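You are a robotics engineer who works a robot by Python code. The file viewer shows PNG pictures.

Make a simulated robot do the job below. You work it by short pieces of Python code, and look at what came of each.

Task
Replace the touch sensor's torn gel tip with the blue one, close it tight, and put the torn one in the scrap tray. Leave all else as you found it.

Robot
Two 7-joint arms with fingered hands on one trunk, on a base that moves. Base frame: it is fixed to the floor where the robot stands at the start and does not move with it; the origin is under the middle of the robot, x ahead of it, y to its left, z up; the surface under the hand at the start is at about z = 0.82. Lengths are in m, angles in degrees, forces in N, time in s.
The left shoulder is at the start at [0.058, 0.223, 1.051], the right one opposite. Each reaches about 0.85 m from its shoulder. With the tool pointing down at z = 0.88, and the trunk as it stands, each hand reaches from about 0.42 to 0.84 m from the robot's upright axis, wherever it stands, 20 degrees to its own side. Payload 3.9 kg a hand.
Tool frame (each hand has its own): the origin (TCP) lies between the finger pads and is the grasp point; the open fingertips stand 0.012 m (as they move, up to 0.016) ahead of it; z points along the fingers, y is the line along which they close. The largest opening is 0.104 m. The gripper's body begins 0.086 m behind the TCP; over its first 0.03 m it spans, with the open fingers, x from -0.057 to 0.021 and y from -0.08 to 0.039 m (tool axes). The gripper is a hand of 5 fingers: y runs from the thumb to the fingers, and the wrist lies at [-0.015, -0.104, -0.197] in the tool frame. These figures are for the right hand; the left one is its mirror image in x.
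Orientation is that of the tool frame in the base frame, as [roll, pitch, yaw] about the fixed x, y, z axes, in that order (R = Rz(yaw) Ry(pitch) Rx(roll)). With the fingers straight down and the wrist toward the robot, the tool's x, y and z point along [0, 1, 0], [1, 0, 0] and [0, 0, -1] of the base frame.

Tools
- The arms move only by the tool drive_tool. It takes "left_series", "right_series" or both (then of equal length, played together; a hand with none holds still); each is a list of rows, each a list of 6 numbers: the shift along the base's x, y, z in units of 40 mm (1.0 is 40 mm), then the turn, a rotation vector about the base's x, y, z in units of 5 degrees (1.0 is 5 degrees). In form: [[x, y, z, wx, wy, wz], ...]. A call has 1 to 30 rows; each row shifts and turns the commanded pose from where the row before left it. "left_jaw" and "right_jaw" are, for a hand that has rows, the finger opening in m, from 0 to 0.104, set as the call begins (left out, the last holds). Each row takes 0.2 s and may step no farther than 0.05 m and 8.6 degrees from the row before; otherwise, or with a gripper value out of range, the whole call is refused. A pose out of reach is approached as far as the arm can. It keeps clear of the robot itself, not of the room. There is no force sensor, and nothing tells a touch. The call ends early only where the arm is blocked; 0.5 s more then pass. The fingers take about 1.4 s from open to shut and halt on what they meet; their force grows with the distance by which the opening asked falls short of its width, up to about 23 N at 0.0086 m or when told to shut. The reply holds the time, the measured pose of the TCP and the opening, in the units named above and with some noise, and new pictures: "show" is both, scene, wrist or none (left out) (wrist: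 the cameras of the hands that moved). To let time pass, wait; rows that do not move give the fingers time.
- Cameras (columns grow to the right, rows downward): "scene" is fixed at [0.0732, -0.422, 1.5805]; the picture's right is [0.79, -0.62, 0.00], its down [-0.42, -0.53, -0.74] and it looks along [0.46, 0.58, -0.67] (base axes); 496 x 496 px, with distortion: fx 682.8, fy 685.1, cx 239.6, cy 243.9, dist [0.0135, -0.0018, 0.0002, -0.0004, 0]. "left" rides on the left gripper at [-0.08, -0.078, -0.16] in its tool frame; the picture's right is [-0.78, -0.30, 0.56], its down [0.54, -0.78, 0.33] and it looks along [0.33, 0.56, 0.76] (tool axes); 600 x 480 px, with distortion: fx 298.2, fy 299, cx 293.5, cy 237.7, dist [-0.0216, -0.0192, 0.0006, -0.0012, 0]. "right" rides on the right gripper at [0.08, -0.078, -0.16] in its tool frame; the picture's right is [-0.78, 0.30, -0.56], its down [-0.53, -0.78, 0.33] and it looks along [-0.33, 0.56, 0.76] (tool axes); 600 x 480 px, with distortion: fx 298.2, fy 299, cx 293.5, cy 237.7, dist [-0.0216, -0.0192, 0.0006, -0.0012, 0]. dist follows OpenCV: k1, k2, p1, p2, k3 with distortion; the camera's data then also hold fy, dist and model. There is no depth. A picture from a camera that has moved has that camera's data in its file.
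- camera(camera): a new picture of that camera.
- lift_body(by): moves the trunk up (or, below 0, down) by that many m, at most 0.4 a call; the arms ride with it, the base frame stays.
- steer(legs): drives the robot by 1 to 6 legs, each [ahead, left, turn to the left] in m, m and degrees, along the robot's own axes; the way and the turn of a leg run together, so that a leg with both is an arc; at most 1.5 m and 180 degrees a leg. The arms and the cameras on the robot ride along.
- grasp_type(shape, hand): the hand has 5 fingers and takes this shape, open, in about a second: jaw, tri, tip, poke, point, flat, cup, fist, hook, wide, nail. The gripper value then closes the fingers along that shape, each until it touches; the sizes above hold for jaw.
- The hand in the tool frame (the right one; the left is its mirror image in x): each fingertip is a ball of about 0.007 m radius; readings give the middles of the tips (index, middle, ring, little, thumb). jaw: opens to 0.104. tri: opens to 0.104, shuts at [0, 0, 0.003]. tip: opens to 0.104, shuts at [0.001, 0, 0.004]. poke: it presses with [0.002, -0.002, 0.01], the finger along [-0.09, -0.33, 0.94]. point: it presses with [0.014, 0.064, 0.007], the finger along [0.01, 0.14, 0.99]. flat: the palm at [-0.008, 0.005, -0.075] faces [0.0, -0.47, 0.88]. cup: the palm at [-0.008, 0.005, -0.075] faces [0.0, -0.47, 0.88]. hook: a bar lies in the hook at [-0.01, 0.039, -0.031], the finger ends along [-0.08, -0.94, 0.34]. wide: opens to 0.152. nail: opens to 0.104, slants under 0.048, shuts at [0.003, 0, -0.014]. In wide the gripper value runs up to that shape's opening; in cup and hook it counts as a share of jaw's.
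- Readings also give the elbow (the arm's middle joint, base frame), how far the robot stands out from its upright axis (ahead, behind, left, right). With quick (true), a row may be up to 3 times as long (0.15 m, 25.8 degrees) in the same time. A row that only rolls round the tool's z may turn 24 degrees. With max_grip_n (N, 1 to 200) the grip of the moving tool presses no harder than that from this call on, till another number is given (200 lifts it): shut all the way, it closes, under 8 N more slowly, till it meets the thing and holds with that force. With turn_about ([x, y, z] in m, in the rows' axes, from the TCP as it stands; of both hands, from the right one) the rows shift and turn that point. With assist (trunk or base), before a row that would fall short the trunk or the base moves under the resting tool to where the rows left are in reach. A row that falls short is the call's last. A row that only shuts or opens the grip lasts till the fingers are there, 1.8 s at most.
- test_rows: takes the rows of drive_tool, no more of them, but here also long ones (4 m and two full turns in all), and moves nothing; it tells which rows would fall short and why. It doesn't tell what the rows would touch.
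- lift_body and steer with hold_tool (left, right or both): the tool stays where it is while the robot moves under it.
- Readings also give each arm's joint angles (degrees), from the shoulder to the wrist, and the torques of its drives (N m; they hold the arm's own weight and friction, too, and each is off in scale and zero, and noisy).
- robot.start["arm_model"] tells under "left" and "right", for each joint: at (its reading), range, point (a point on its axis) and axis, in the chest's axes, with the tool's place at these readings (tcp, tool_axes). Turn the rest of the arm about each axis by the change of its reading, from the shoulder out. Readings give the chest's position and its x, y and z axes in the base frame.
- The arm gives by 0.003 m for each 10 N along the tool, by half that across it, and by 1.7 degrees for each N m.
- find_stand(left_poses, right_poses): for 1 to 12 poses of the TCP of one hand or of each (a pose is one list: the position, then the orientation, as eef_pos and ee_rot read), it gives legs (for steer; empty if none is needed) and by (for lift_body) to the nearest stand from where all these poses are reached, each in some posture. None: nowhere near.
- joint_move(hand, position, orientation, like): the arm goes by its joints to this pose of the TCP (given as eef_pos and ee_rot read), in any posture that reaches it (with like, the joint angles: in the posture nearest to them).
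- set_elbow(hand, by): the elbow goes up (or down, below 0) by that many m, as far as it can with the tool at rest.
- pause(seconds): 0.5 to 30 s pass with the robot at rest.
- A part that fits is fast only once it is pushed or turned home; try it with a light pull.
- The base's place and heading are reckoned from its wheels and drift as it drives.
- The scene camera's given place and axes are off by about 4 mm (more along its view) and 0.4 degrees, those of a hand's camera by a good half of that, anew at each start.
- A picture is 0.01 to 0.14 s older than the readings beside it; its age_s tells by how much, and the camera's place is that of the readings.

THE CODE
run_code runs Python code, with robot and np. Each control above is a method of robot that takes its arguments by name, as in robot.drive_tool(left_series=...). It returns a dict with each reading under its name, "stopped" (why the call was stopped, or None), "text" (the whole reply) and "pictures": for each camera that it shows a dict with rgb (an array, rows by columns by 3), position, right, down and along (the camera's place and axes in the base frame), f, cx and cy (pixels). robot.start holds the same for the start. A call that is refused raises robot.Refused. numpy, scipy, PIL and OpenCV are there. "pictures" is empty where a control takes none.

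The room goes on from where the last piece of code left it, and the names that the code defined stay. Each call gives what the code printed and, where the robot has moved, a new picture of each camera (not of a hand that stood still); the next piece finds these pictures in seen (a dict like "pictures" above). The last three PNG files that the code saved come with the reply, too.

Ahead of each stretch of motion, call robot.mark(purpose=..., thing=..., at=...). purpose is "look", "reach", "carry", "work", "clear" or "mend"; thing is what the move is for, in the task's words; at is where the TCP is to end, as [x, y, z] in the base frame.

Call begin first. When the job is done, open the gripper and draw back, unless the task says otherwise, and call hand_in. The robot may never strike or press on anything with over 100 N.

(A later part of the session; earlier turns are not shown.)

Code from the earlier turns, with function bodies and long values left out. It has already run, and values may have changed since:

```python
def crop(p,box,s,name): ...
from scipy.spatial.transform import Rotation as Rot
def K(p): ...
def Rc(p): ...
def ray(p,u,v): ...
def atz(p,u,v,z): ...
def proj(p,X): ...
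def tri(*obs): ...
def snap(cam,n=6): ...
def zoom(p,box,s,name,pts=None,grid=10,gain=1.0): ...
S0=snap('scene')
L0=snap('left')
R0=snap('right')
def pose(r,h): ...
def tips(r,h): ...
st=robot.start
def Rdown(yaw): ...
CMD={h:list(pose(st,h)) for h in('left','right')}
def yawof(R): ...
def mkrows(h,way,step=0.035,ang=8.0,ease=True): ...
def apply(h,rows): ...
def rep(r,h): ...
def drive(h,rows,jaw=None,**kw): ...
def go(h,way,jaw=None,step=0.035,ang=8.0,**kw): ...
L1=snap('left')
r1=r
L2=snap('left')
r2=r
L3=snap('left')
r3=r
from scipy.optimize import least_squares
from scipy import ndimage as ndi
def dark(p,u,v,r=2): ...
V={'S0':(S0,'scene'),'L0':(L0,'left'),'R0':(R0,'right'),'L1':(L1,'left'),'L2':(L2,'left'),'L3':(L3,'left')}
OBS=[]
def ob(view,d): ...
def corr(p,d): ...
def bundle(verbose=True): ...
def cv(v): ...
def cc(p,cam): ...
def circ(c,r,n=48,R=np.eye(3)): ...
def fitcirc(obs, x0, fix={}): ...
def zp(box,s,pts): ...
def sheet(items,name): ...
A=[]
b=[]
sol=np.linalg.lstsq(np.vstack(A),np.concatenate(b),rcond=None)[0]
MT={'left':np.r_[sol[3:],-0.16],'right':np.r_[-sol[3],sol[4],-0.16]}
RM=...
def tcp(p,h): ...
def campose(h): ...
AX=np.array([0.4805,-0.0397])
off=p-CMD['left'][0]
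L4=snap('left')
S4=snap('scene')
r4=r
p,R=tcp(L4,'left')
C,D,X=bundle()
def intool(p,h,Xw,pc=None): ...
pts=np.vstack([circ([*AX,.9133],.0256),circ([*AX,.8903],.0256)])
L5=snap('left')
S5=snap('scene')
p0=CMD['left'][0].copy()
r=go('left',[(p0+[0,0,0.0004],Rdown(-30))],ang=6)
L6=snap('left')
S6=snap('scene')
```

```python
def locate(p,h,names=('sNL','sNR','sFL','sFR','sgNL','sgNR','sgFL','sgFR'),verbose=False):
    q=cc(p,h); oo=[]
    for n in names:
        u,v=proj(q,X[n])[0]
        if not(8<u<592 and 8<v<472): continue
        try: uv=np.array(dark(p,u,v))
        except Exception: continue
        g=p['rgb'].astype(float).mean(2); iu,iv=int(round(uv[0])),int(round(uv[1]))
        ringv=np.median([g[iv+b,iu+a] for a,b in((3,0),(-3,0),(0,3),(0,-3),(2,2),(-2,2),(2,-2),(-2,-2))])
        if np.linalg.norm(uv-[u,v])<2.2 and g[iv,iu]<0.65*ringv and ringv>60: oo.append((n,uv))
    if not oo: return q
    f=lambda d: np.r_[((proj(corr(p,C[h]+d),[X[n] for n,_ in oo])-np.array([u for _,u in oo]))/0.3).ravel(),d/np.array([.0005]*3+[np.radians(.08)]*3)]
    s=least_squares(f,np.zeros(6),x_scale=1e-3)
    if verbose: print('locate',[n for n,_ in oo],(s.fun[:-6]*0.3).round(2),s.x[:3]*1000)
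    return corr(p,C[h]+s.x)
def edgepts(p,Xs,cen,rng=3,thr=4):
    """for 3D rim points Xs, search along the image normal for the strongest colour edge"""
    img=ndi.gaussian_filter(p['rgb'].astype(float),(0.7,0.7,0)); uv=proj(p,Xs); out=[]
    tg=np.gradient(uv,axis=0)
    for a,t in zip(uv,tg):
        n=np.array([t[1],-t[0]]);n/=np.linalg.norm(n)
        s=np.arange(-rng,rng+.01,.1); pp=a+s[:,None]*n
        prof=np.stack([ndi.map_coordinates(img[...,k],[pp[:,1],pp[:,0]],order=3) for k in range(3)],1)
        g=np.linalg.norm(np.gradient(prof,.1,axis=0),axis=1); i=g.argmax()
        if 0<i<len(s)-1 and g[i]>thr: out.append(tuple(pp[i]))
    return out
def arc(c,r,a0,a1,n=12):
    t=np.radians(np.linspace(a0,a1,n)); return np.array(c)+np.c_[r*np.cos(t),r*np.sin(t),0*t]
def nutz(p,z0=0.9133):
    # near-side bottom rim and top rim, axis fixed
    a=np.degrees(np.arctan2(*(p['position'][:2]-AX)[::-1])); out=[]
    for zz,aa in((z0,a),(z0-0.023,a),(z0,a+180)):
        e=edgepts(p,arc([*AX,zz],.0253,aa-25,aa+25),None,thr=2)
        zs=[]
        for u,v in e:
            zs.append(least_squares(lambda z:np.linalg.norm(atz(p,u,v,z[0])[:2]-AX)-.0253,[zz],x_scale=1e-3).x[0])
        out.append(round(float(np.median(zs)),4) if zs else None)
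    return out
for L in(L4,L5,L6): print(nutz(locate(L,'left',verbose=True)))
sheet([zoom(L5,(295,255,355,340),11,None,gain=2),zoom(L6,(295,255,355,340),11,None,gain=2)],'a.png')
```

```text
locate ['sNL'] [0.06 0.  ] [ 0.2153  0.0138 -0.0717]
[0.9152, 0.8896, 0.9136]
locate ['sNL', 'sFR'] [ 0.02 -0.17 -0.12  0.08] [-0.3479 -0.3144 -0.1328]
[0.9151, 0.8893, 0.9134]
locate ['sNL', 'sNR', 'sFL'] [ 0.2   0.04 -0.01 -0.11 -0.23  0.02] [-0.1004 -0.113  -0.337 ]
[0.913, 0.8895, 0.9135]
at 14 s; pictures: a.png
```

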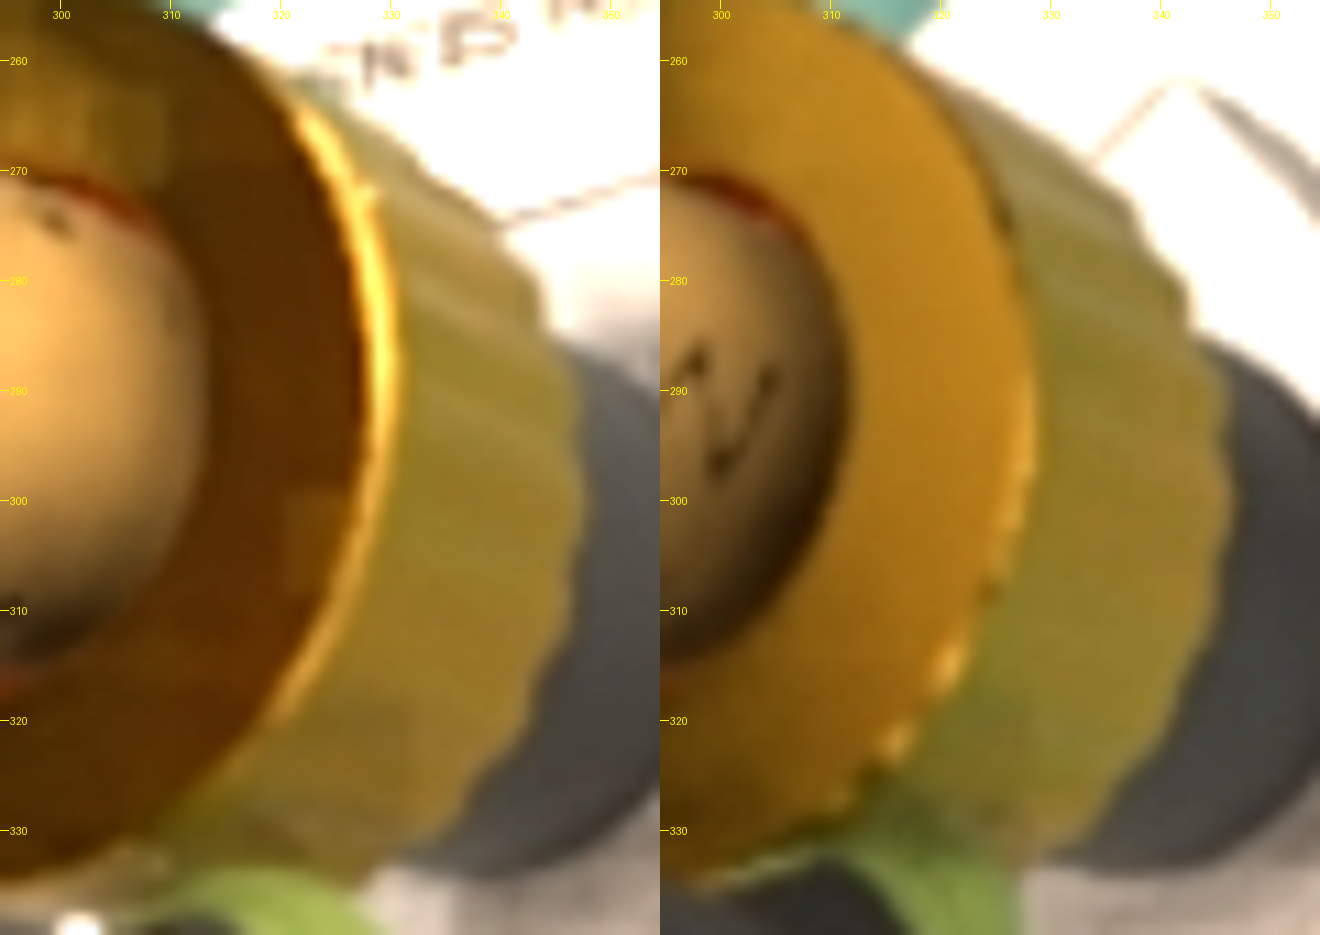

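```python
def helix(h,deg,dz,per=9.0,dxy=(0,0)):
    n=int(np.ceil(abs(deg)/per)); w=np.r_[0.5,np.ones(n-1),0.5] if n>=3 else np.ones(n); w=w/w.sum()
    return [[float(dxy[0]*k/0.04),float(dxy[1]*k/0.04),float(dz*k/0.04),0,0,float(deg*k/5)] for k in w]
rows=helix('left',180,0.0014,per=8.5)
print(robot.test_rows(left_series=rows)['text'])
r=drive('left',rows)
L7=snap('left');S7=snap('scene');r7=r
print(tcp(L7,'left')[0],yawof(tcp(L7,'left')[1]))
print(nutz(locate(L7,'left',verbose=True),0.9145))
sheet([zoom(L6,(240,215,380,390),5,None),zoom(L7,(240,215,380,390),5,None)],'a.png')
sheet([zoom(S0,(250,300,350,400),7,None),zoom(S7,(250,300,350,400),7,None)],'b.png')
```

```text
every row is in reach
left fingertips at the last pose, as now bent (base frame): [[0.502, -0.021, 0.903], [0.486, -0.012, 0.903], [0.456, -0.033, 0.972], [0.445, -0.027, 0.977], [0.464, -0.066, 0.904]]
left t 18.5 stopped None pos [ 0.4799 -0.0388  0.9055] rot [-180.0, 0.0, 149.9] open 0.0397 | err mm [-1.833   2.843  -1.2926] deg [-0.   0.  -0.1]
   q [118.4, -4.9, -101.3, 83.6, 88.5, -110.0, 142.8] tau [15.18, 2.27, 7.77, -1.4, -0.77, -0.41, -0.09] elbow [0.3638, 0.1745, 1.1521]
   tips [[-0.0092, 0.0272, 0.0039], [0.0094, 0.0285, 0.0044], [0.026, -0.0052, -0.0648], [0.0376, -0.006, -0.0696], [-0.0001, -0.0303, 0.0034]]
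[ 0.4805 -0.0394  0.9058] [-179.932     0.1315  149.9919]
locate ['sNR', 'sFL', 'sFR'] [ 0.12 -0.02 -0.53 -0.23  0.33  0.25] [ 0.068   0.1886 -0.608 ]
[0.9163, 0.8904, 0.9146]
at 18 s; pictures: scene, left, a.png, b.png
```

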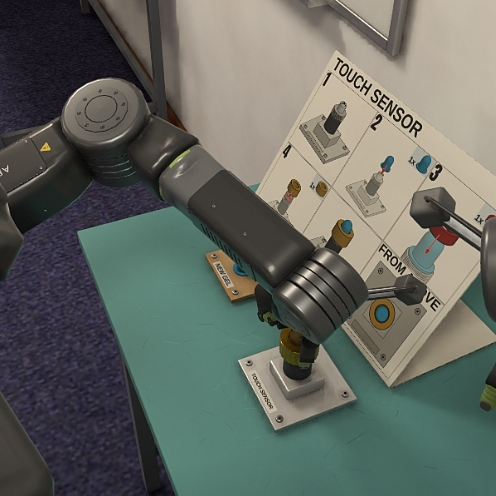

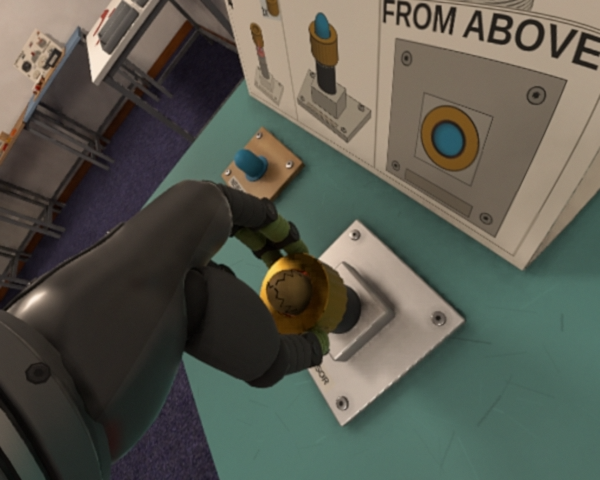

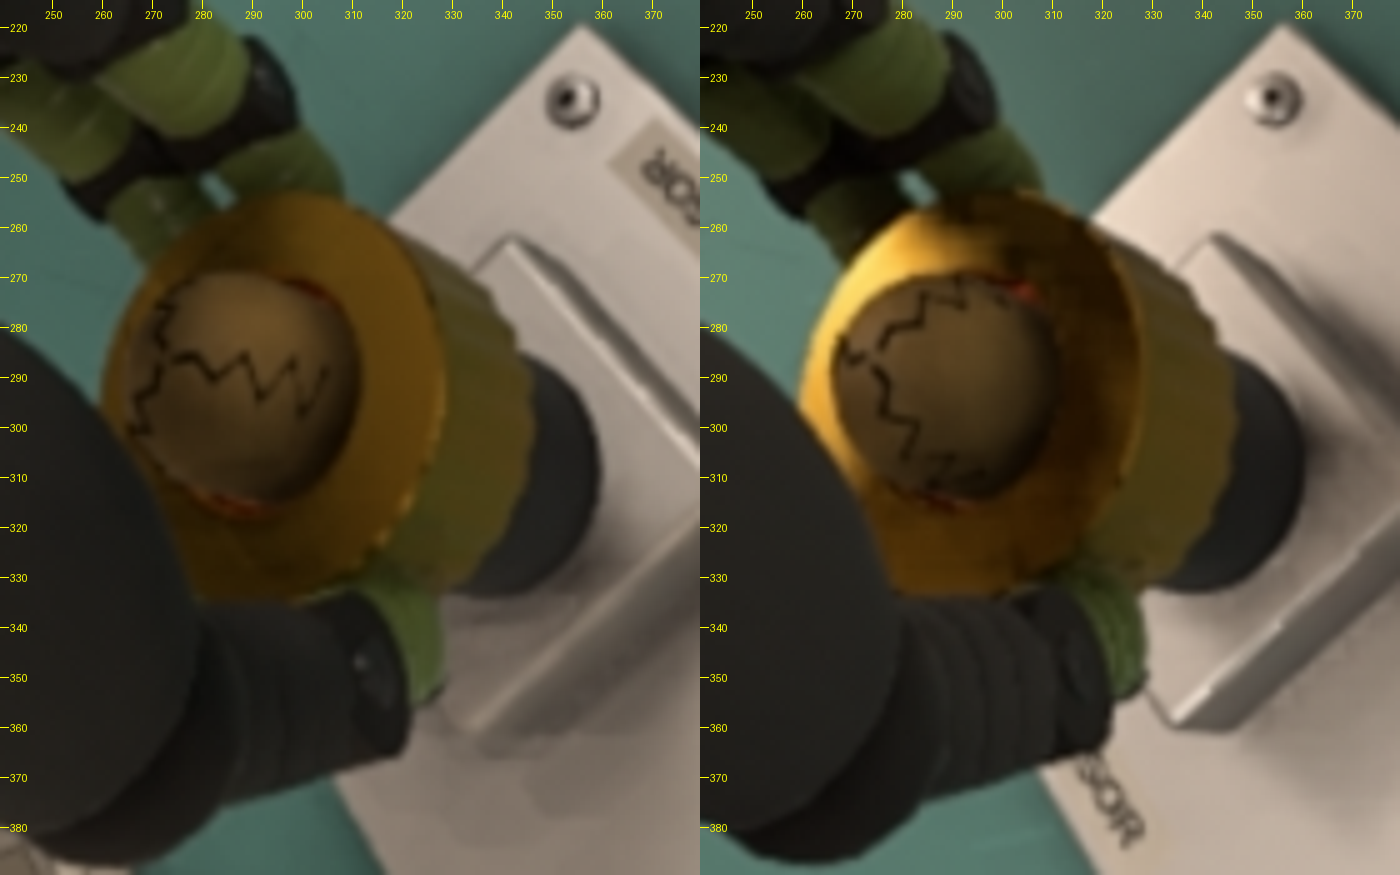

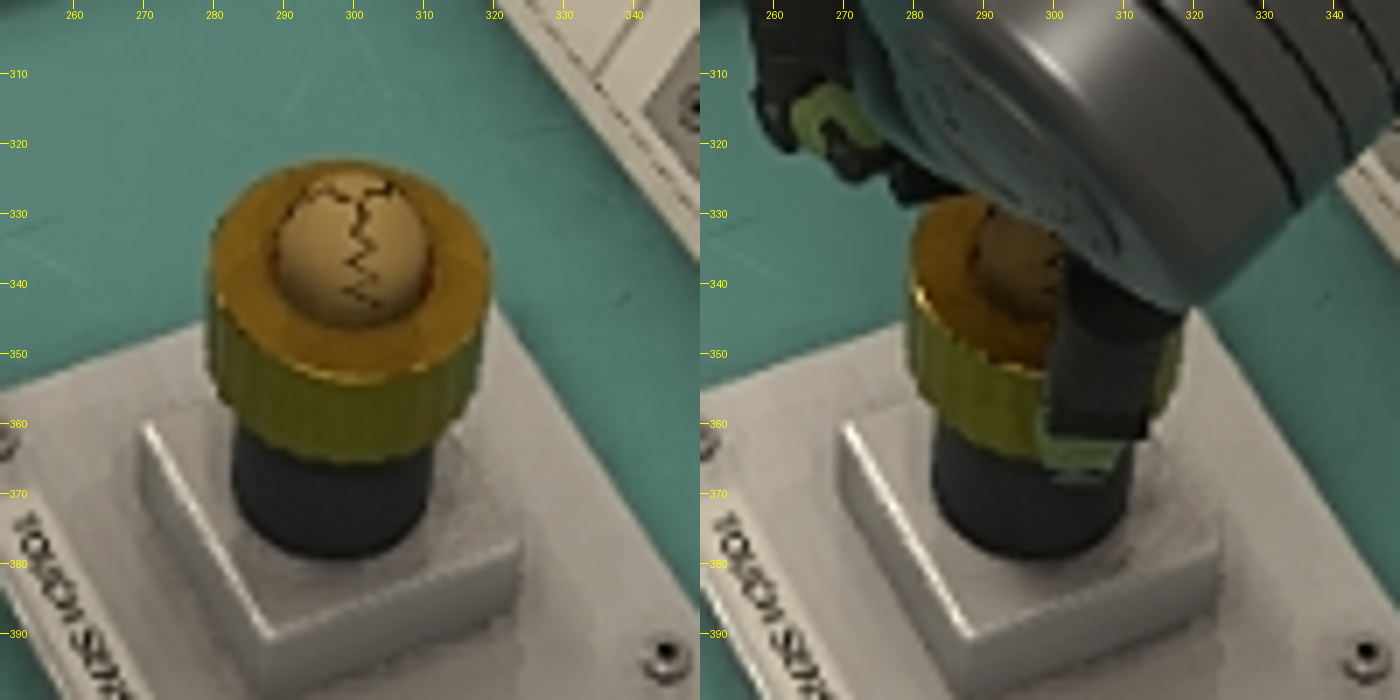

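```python
r=drive('left',[[0,0,0.003/0.04,0,0,0]])
L8=snap('left');S8=snap('scene');r8=r
print(tcp(L8,'left')[0],yawof(tcp(L8,'left')[1]))
print(nutz(locate(L8,'left',verbose=True),0.916))
sheet([zoom(L7,(240,215,380,390),5,None),zoom(L8,(240,215,380,390),5,None)],'a.png')
sheet([zoom(S7,(250,300,350,400),7,None),zoom(S8,(250,300,350,400),7,None)],'b.png')
```

```text
left t 18.9 stopped None pos [ 0.4799 -0.0388  0.9059] rot [-179.9, -0.2, 149.9] open 0.0395 | err mm [-1.833   2.843  -3.8926] deg [ 0.01  0.22 -0.1 ]
   q [118.5, -5.0, -101.2, 83.5, 88.7, -110.1, 142.6] tau [17.99, 2.9, 8.97, -1.87, -1.21, -0.95, 0.01] elbow [0.3668, 0.1736, 1.1511]
   tips [[-0.0092, 0.0272, 0.0039], [0.0094, 0.0285, 0.0044], [0.026, -0.0052, -0.0648], [0.0376, -0.006, -0.0696], [-0.0001, -0.0303, 0.0034]]
[ 0.4809 -0.038   0.9054] [-179.9158   -0.2114  149.9385]
locate ['sFL', 'sgFR'] [ 0.27  0.05 -0.31  0.02] [ 0.1101  0.2286 -0.1706]
[0.9174, 0.8923, 0.915]
at 19 s; pictures: scene, a.png, b.png
```

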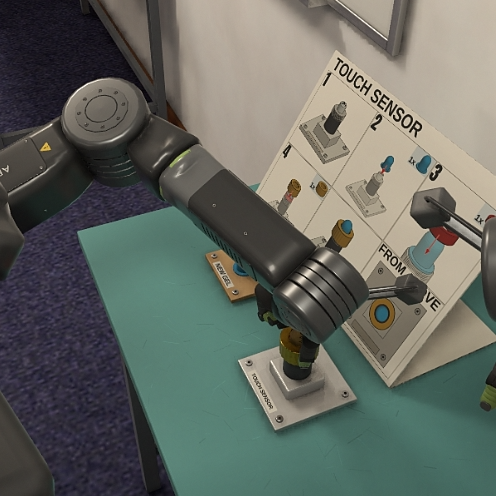

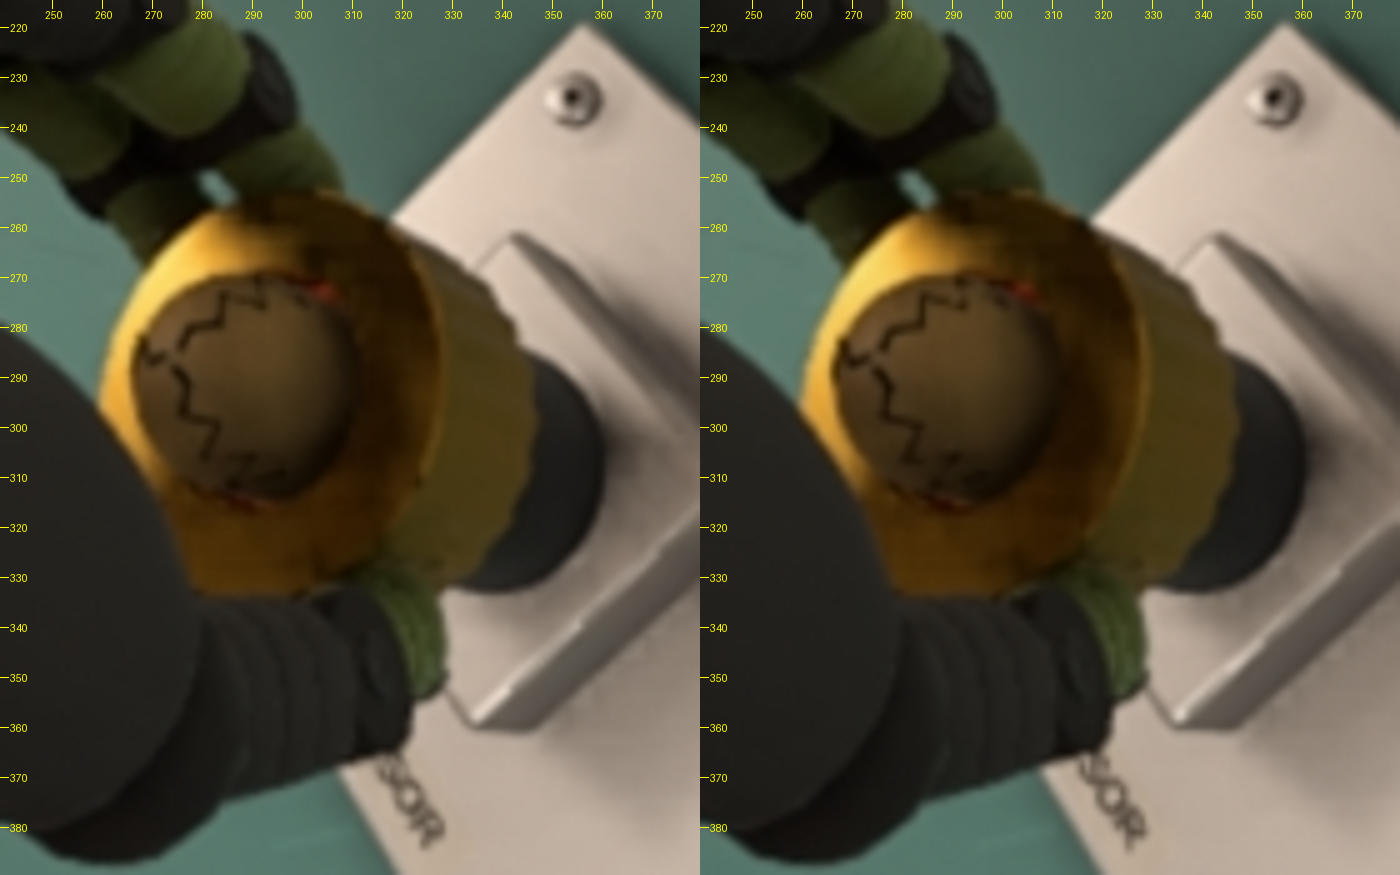

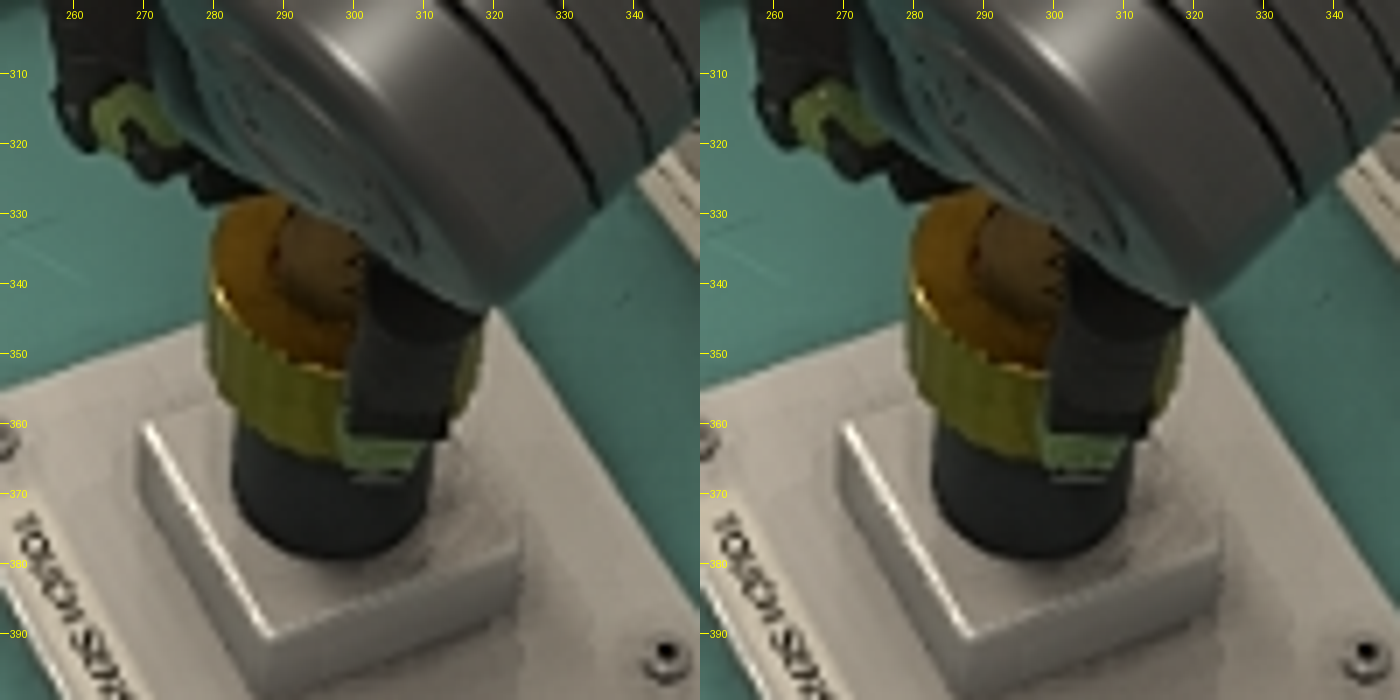

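```python
robot.mark(purpose='work',thing="the touch sensor's brass nut",at=[0.4805,-0.0397,0.907])
Z=[[0.]*6]
rows=[[0,0,-0.0035/0.04,0,0,0]]+Z+helix('left',-240,0,per=15)
t=robot.test_rows(left_series=rows)['text']; print(t)
if t.startswith('every'):
    r=drive('left',rows,jaw=0.07)
    L9=snap('left'); q=locate(L9,'left',verbose=True); print(tcp(L9,'left')[0],nutz(q,0.9145),intool(L9,'left',[*AX,0.9145],q))
```

```text
every row is in reach
left fingertips at the last pose, as now bent (base frame): [[0.452, -0.032, 0.902], [0.452, -0.05, 0.902], [0.485, -0.066, 0.971], [0.486, -0.078, 0.976], [0.51, -0.041, 0.903]]
left t 23.2 stopped None pos [ 0.4801 -0.0392  0.9052] rot [179.5, 0.0, -90.3] open 0.0719 | err mm [-1.633   2.443  -1.0926] deg [ 0.   0.5 -0.3]
   q [106.1, -5.8, -91.4, 45.5, 127.6, -114.9, -121.0] tau [17.21, -0.04, 5.73, 0.08, 0.59, -0.59, -0.25] elbow [0.3787, 0.1694, 1.0874]
   tips [[-0.0093, 0.0417, 0.0041], [0.0085, 0.042, 0.0042], [0.0248, -0.0069, -0.0544], [0.0357, -0.0076, -0.0612], [-0.0005, -0.043, 0.0037]]
locate ['sNL'] [0.06 0.17] [ 0.2137  0.5868 -0.0796]
[ 0.4797 -0.0395  0.9069] [0.9172, 0.8914, 0.9151] [ 0.    -0.    -0.008]
at 23 s; pictures: scene, left
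```

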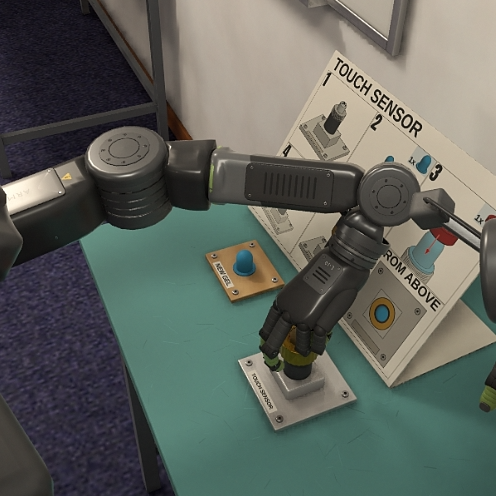

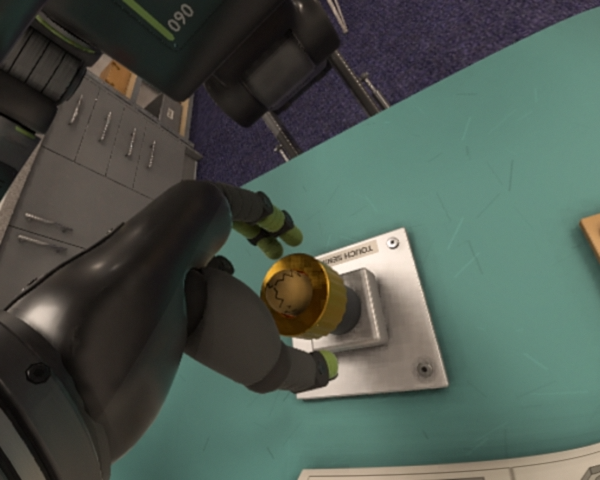

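```python
r=drive('left',Z,jaw=0.0)
rows=helix('left',240,0.0014+0.002,per=10)
r=drive('left',rows)
L10=snap('left');S10=snap('scene'); q=locate(L10,'left',verbose=True); print(tcp(L10,'left')[0],nutz(q,0.9165))
sheet([zoom(L7,(240,215,380,390),5,None),zoom(L10,(240,215,380,390),5,None)],'a.png')
sheet([zoom(S7,(250,300,350,400),7,None),zoom(S10,(250,300,350,400),7,None)],'b.png')
```

```text
left t 25.3 stopped None pos [ 0.4798 -0.0393  0.9054] rot [179.6, 0.0, -90.0] open 0.0395 | err mm [-1.933   2.343  -0.8926] deg [0.  0.4 0. ]
   q [106.1, -5.8, -91.4, 45.7, 127.5, -114.8, -120.7] tau [17.25, 1.1, 5.78, -0.01, 0.5, -0.37, -0.22] elbow [0.3787, 0.1694, 1.0874]
   tips [[-0.009, 0.0277, 0.0039], [0.0089, 0.0277, 0.0037], [0.0252, -0.0076, -0.0602], [0.0358, -0.007, -0.0664], [-0.0007, -0.0294, 0.0027]]
left t 30.8 stopped None pos [ 0.4797 -0.0392  0.9078] rot [179.5, -0.1, 150.1] open 0.0378 | err mm [-2.033   2.443  -1.8926] deg [ 0.48 -0.16  0.1 ]
   q [120.7, -5.6, -103.5, 83.3, 91.0, -108.2, 142.7] tau [14.99, 2.72, 7.38, -1.64, -0.84, -0.44, -0.09] elbow [0.3647, 0.1724, 1.1606]
   tips [[-0.009, 0.0277, 0.0039], [0.0089, 0.0277, 0.0037], [0.0249, -0.004, -0.0653], [0.0364, -0.0046, -0.0717], [-0.0007, -0.0294, 0.0027]]
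locate ['sNR', 'sFL'] [ 0.3   0.25 -0.27 -0.17] [ 0.2517  0.3564 -0.5093]
[ 0.4809 -0.0388  0.9079] [0.9168, 0.8923, 0.9161]
at 31 s; pictures: scene, left, a.png, b.png
```

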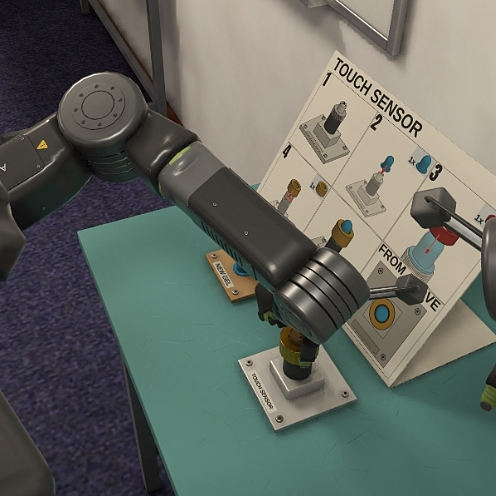

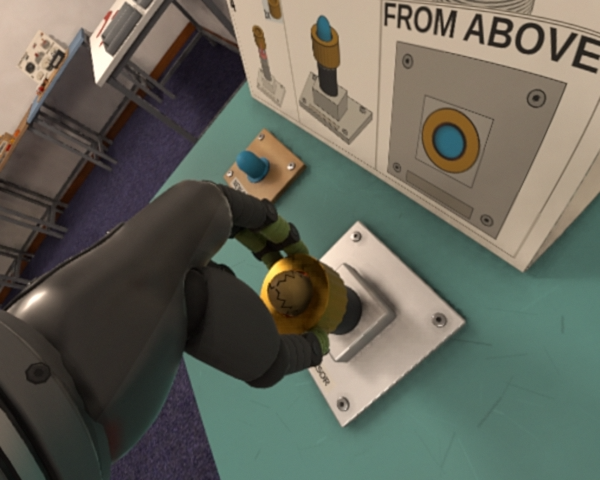

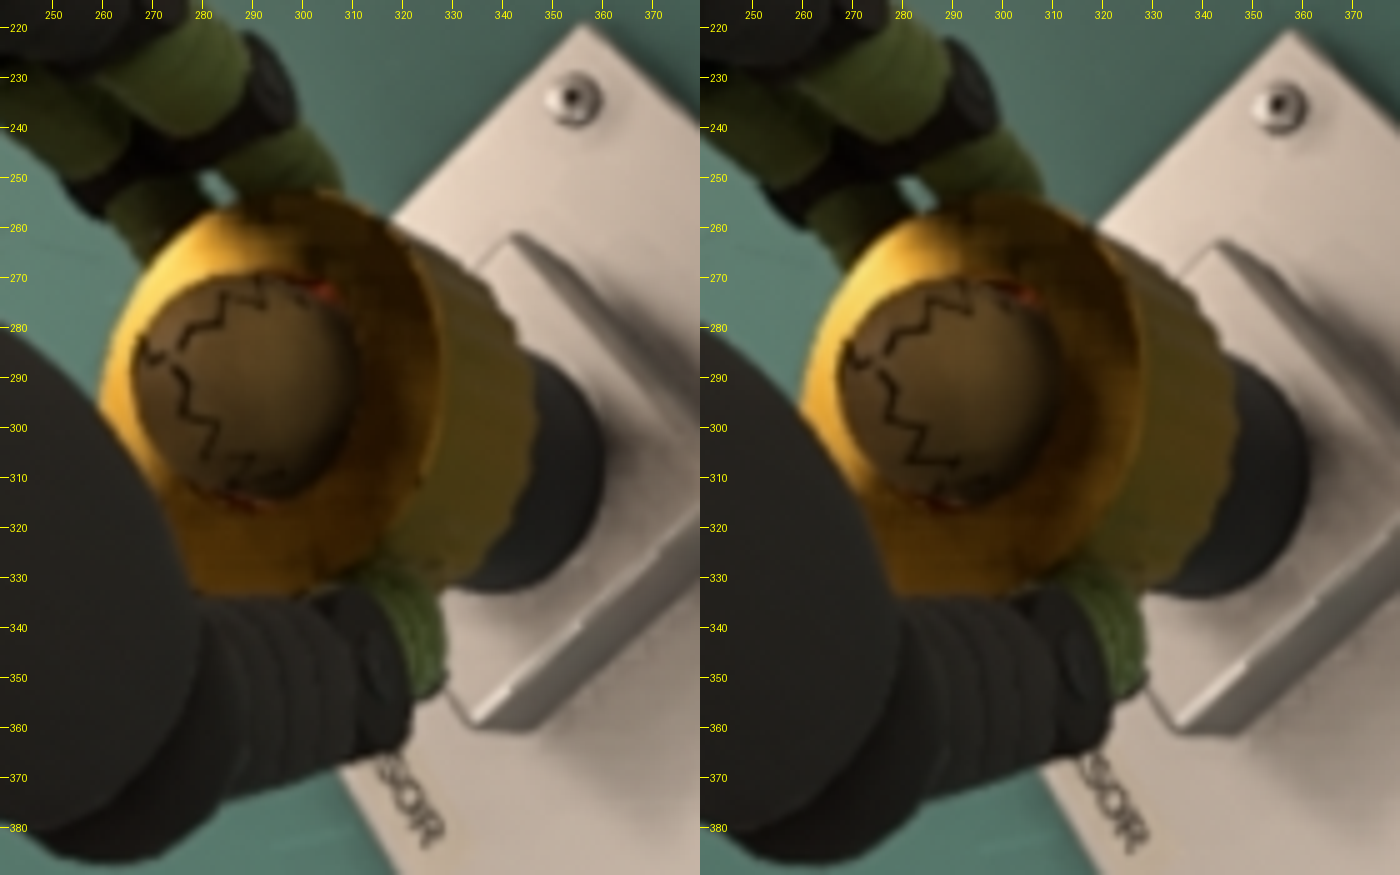

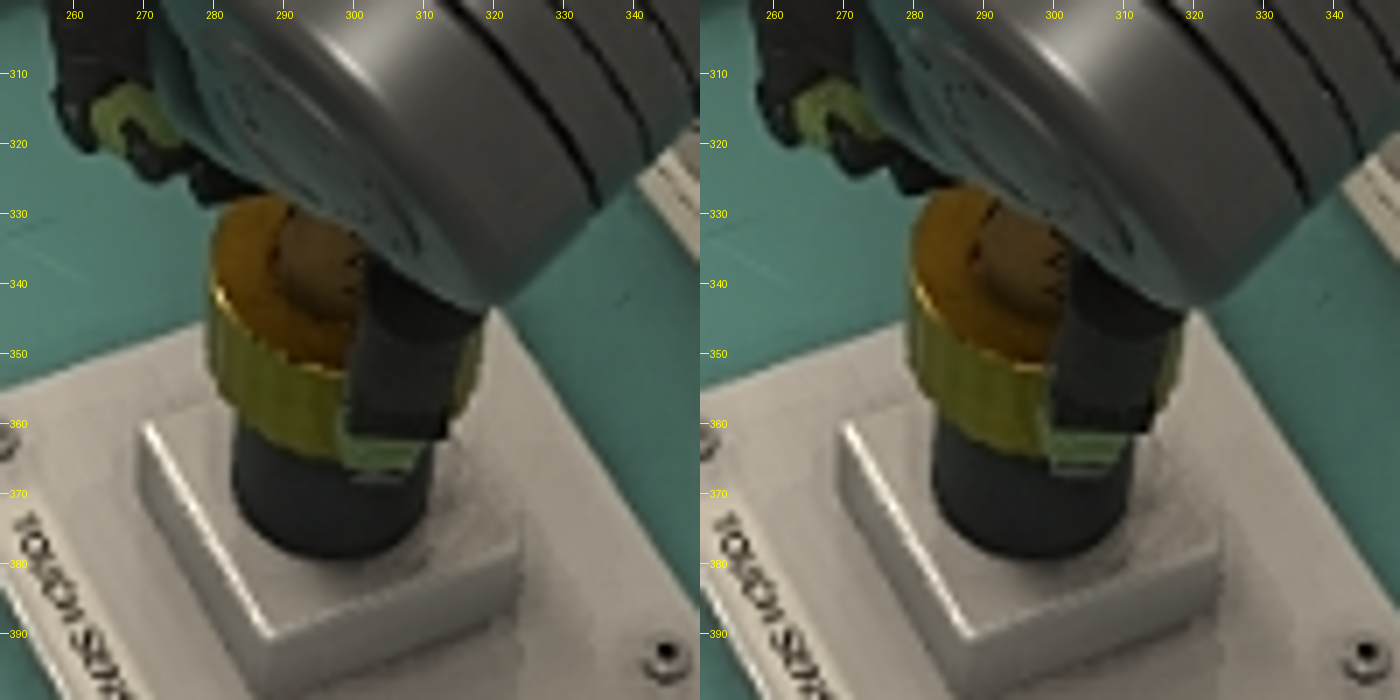

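```python
r=drive('left',[[0,0,0.003/0.04,0,0,0]])
L11=snap('left');S11=snap('scene'); q=locate(L11,'left',verbose=True); print(tcp(L11,'left')[0],nutz(q,0.918))
sheet([zoom(L10,(240,215,380,390),5,None),zoom(L11,(240,215,380,390),5,None)],'a.png')
sheet([zoom(S10,(250,300,350,400),7,None),zoom(S11,(250,300,350,400),7,None)],'b.png')
```

```text
left t 31.3 stopped None pos [ 0.4797 -0.0392  0.9082] rot [179.7, -0.2, 149.9] open 0.0374 | err mm [-2.033   2.443  -4.4926] deg [ 0.36  0.02 -0.1 ]
   q [118.7, -5.3, -102.0, 83.2, 89.0, -109.7, 142.5] tau [18.24, 2.35, 8.92, -1.86, -1.14, -1.05, -0.01] elbow [0.3628, 0.1743, 1.1564]
   tips [[-0.009, 0.0277, 0.0039], [0.0094, 0.0277, 0.0053], [0.0249, -0.004, -0.0653], [0.0364, -0.0046, -0.0717], [-0.0007, -0.0294, 0.0027]]
locate ['sNR', 'sFL', 'sFR'] [ 0.19  0.05 -0.45 -0.17  0.27  0.21] [ 0.3513  0.4543 -0.6724]
[ 0.481  -0.0388  0.9083] [0.9154, 0.8916, 0.9159]
at 31 s; pictures: scene, a.png, b.png
```

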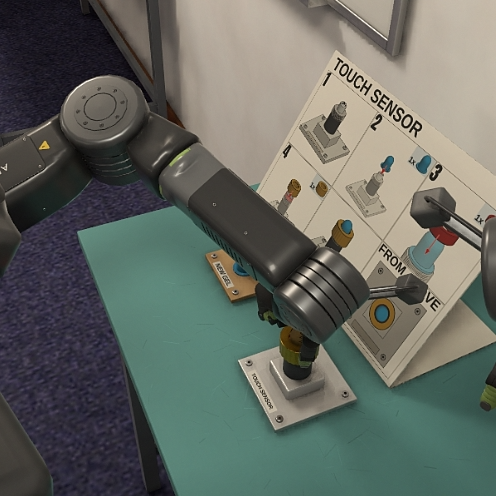

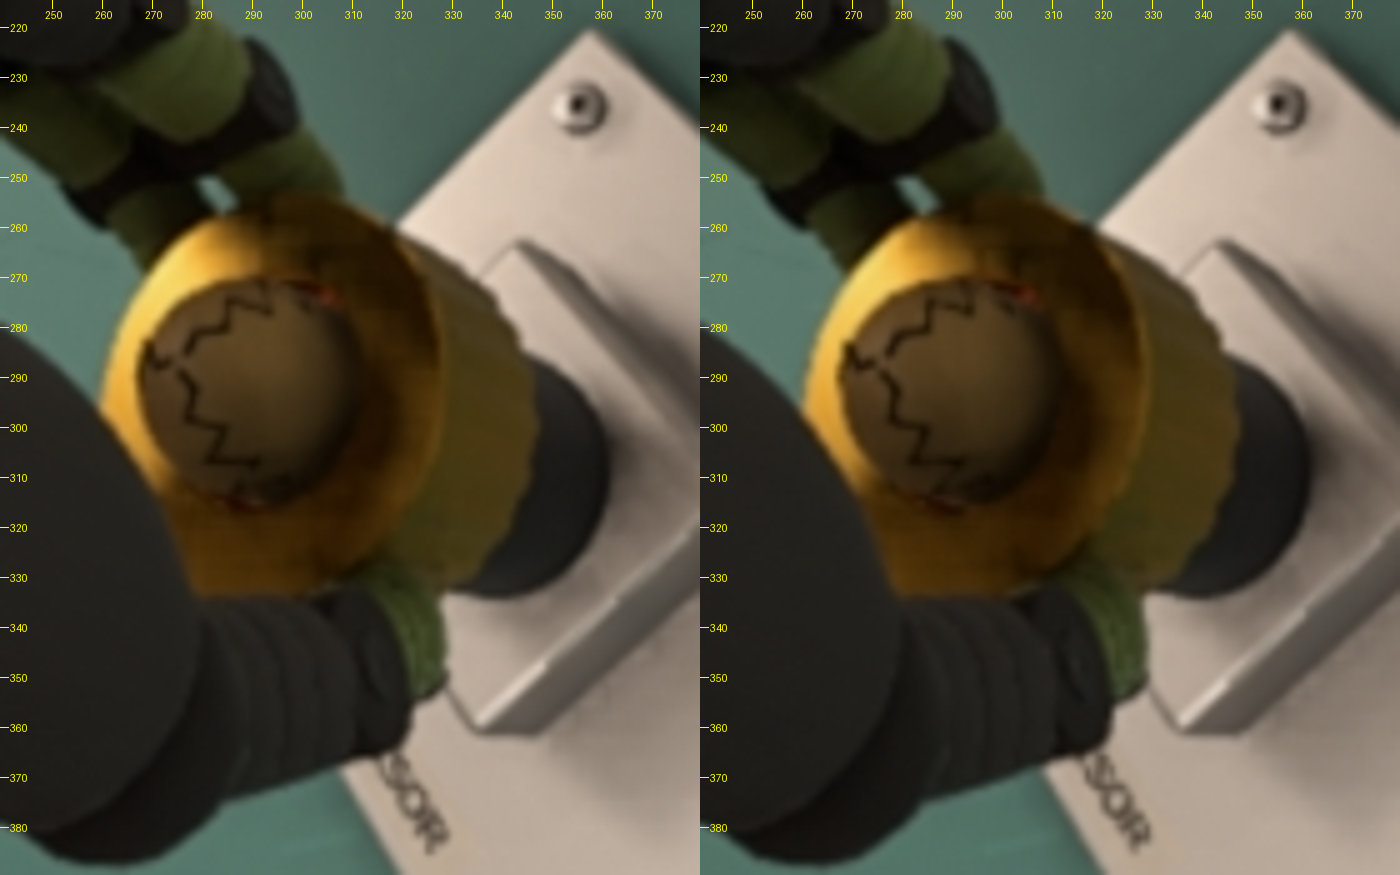

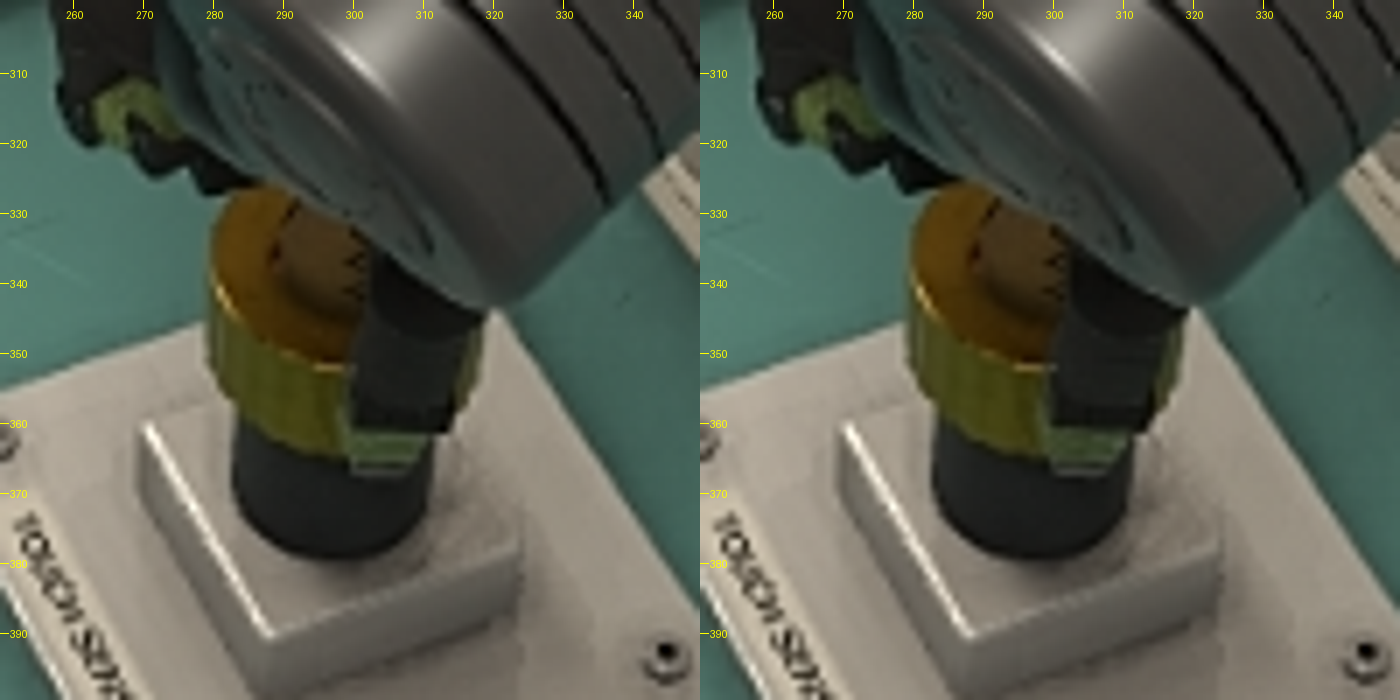

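```python
def stroke_off(dn,rise=0.0014,pull=0.004):
    rows=[[0,0,-dn/0.04,0,0,0]]+Z+helix('left',-240,0,per=15)
    t=robot.test_rows(left_series=rows)['text']; assert t.startswith('every'),t
    r=drive('left',rows,jaw=0.07)
    assert not r['stopped']
    L=snap('left',3); q=locate(L,'left'); o=intool(L,'left',[*AX,0.916],q); print(nutz(q,0.916),o)
    assert np.linalg.norm(o[:2])<0.002
    r=drive('left',Z,jaw=0.0)
    rows=helix('left',240,rise+0.001,per=10)
    for k in(-3,-2,-1): rows[k][2]+=(pull-0.001)/3/0.04
    return drive('left',rows)
r=stroke_off(0.0047)
L12=snap('left');S12=snap('scene'); q=locate(L12,'left',verbose=True); print(tcp(L12,'left')[0],nutz(q,0.918))
sheet([zoom(L11,(240,215,380,390),5,None),zoom(L12,(240,215,380,390),5,None)],'a.png')
sheet([zoom(S11,(250,300,350,400),7,None),zoom(S12,(250,300,350,400),7,None)],'b.png')
```

```text
left t 35.5 stopped None pos [ 0.4797 -0.0411  0.9068] rot [179.9, -0.4, -90.3] open 0.071 | err mm [-2.033   0.543  -1.1926] deg [-0.4  0.1 -0.3]
   q [106.1, -5.4, -90.5, 46.4, 127.1, -114.8, -120.4] tau [17.06, 0.78, 5.95, 0.13, 0.59, -0.45, -0.25] elbow [0.3768, 0.1729, 1.0875]
   tips [[-0.0092, 0.0424, 0.0044], [0.0089, 0.0427, 0.0031], [0.0251, -0.0067, -0.0552], [0.0357, -0.0073, -0.0614], [0.0, -0.0425, 0.0036]]
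[0.9168, 0.8911, 0.9147] [-0.0001 -0.0011 -0.009 ]
left t 37.0 stopped None pos [ 0.4806 -0.0406  0.9064] rot [179.9, -0.3, -90.2] open 0.045 | err mm [-1.133   1.043  -1.5926] deg [-0.3  0.1 -0.2]
   q [106.1, -5.4, -90.5, 46.4, 127.0, -114.6, -120.2] tau [16.7, 0.58, 5.67, -0.15, 0.54, -0.63, -0.25] elbow [0.3768, 0.1729, 1.0875]
   tips [[-0.0089, 0.0282, 0.0049], [0.0091, 0.0275, 0.003], [0.0245, -0.0065, -0.0567], [0.0369, -0.0075, -0.0631], [-0.0002, -0.031, 0.0027]]
left t 42.5 stopped None pos [ 0.4803 -0.0393  0.909 ] rot [179.8, -0.2, 149.9] open 0.0383 | err mm [-1.433   2.343  -4.3926] deg [ 0.27  0.07 -0.1 ]
   q [119.9, -5.3, -102.2, 83.4, 90.1, -109.4, 142.6] tau [17.79, 2.42, 8.28, -2.12, -1.22, -1.01, -0.01] elbow [0.3641, 0.173, 1.1578]
   tips [[-0.0089, 0.0282, 0.0049], [0.0096, 0.0276, 0.0037], [0.0258, -0.0049, -0.0646], [0.0373, -0.0059, -0.0697], [0.0003, -0.0299, 0.0028]]
locate ['sFL', 'sgFR'] [ 0.17  0.23 -0.2  -0.14] [ 0.0618  0.3989 -0.1931]
[ 0.4811 -0.0384  0.9088] [0.9182, 0.8937, 0.917]
at 42 s; pictures: scene, a.png, b.png
```

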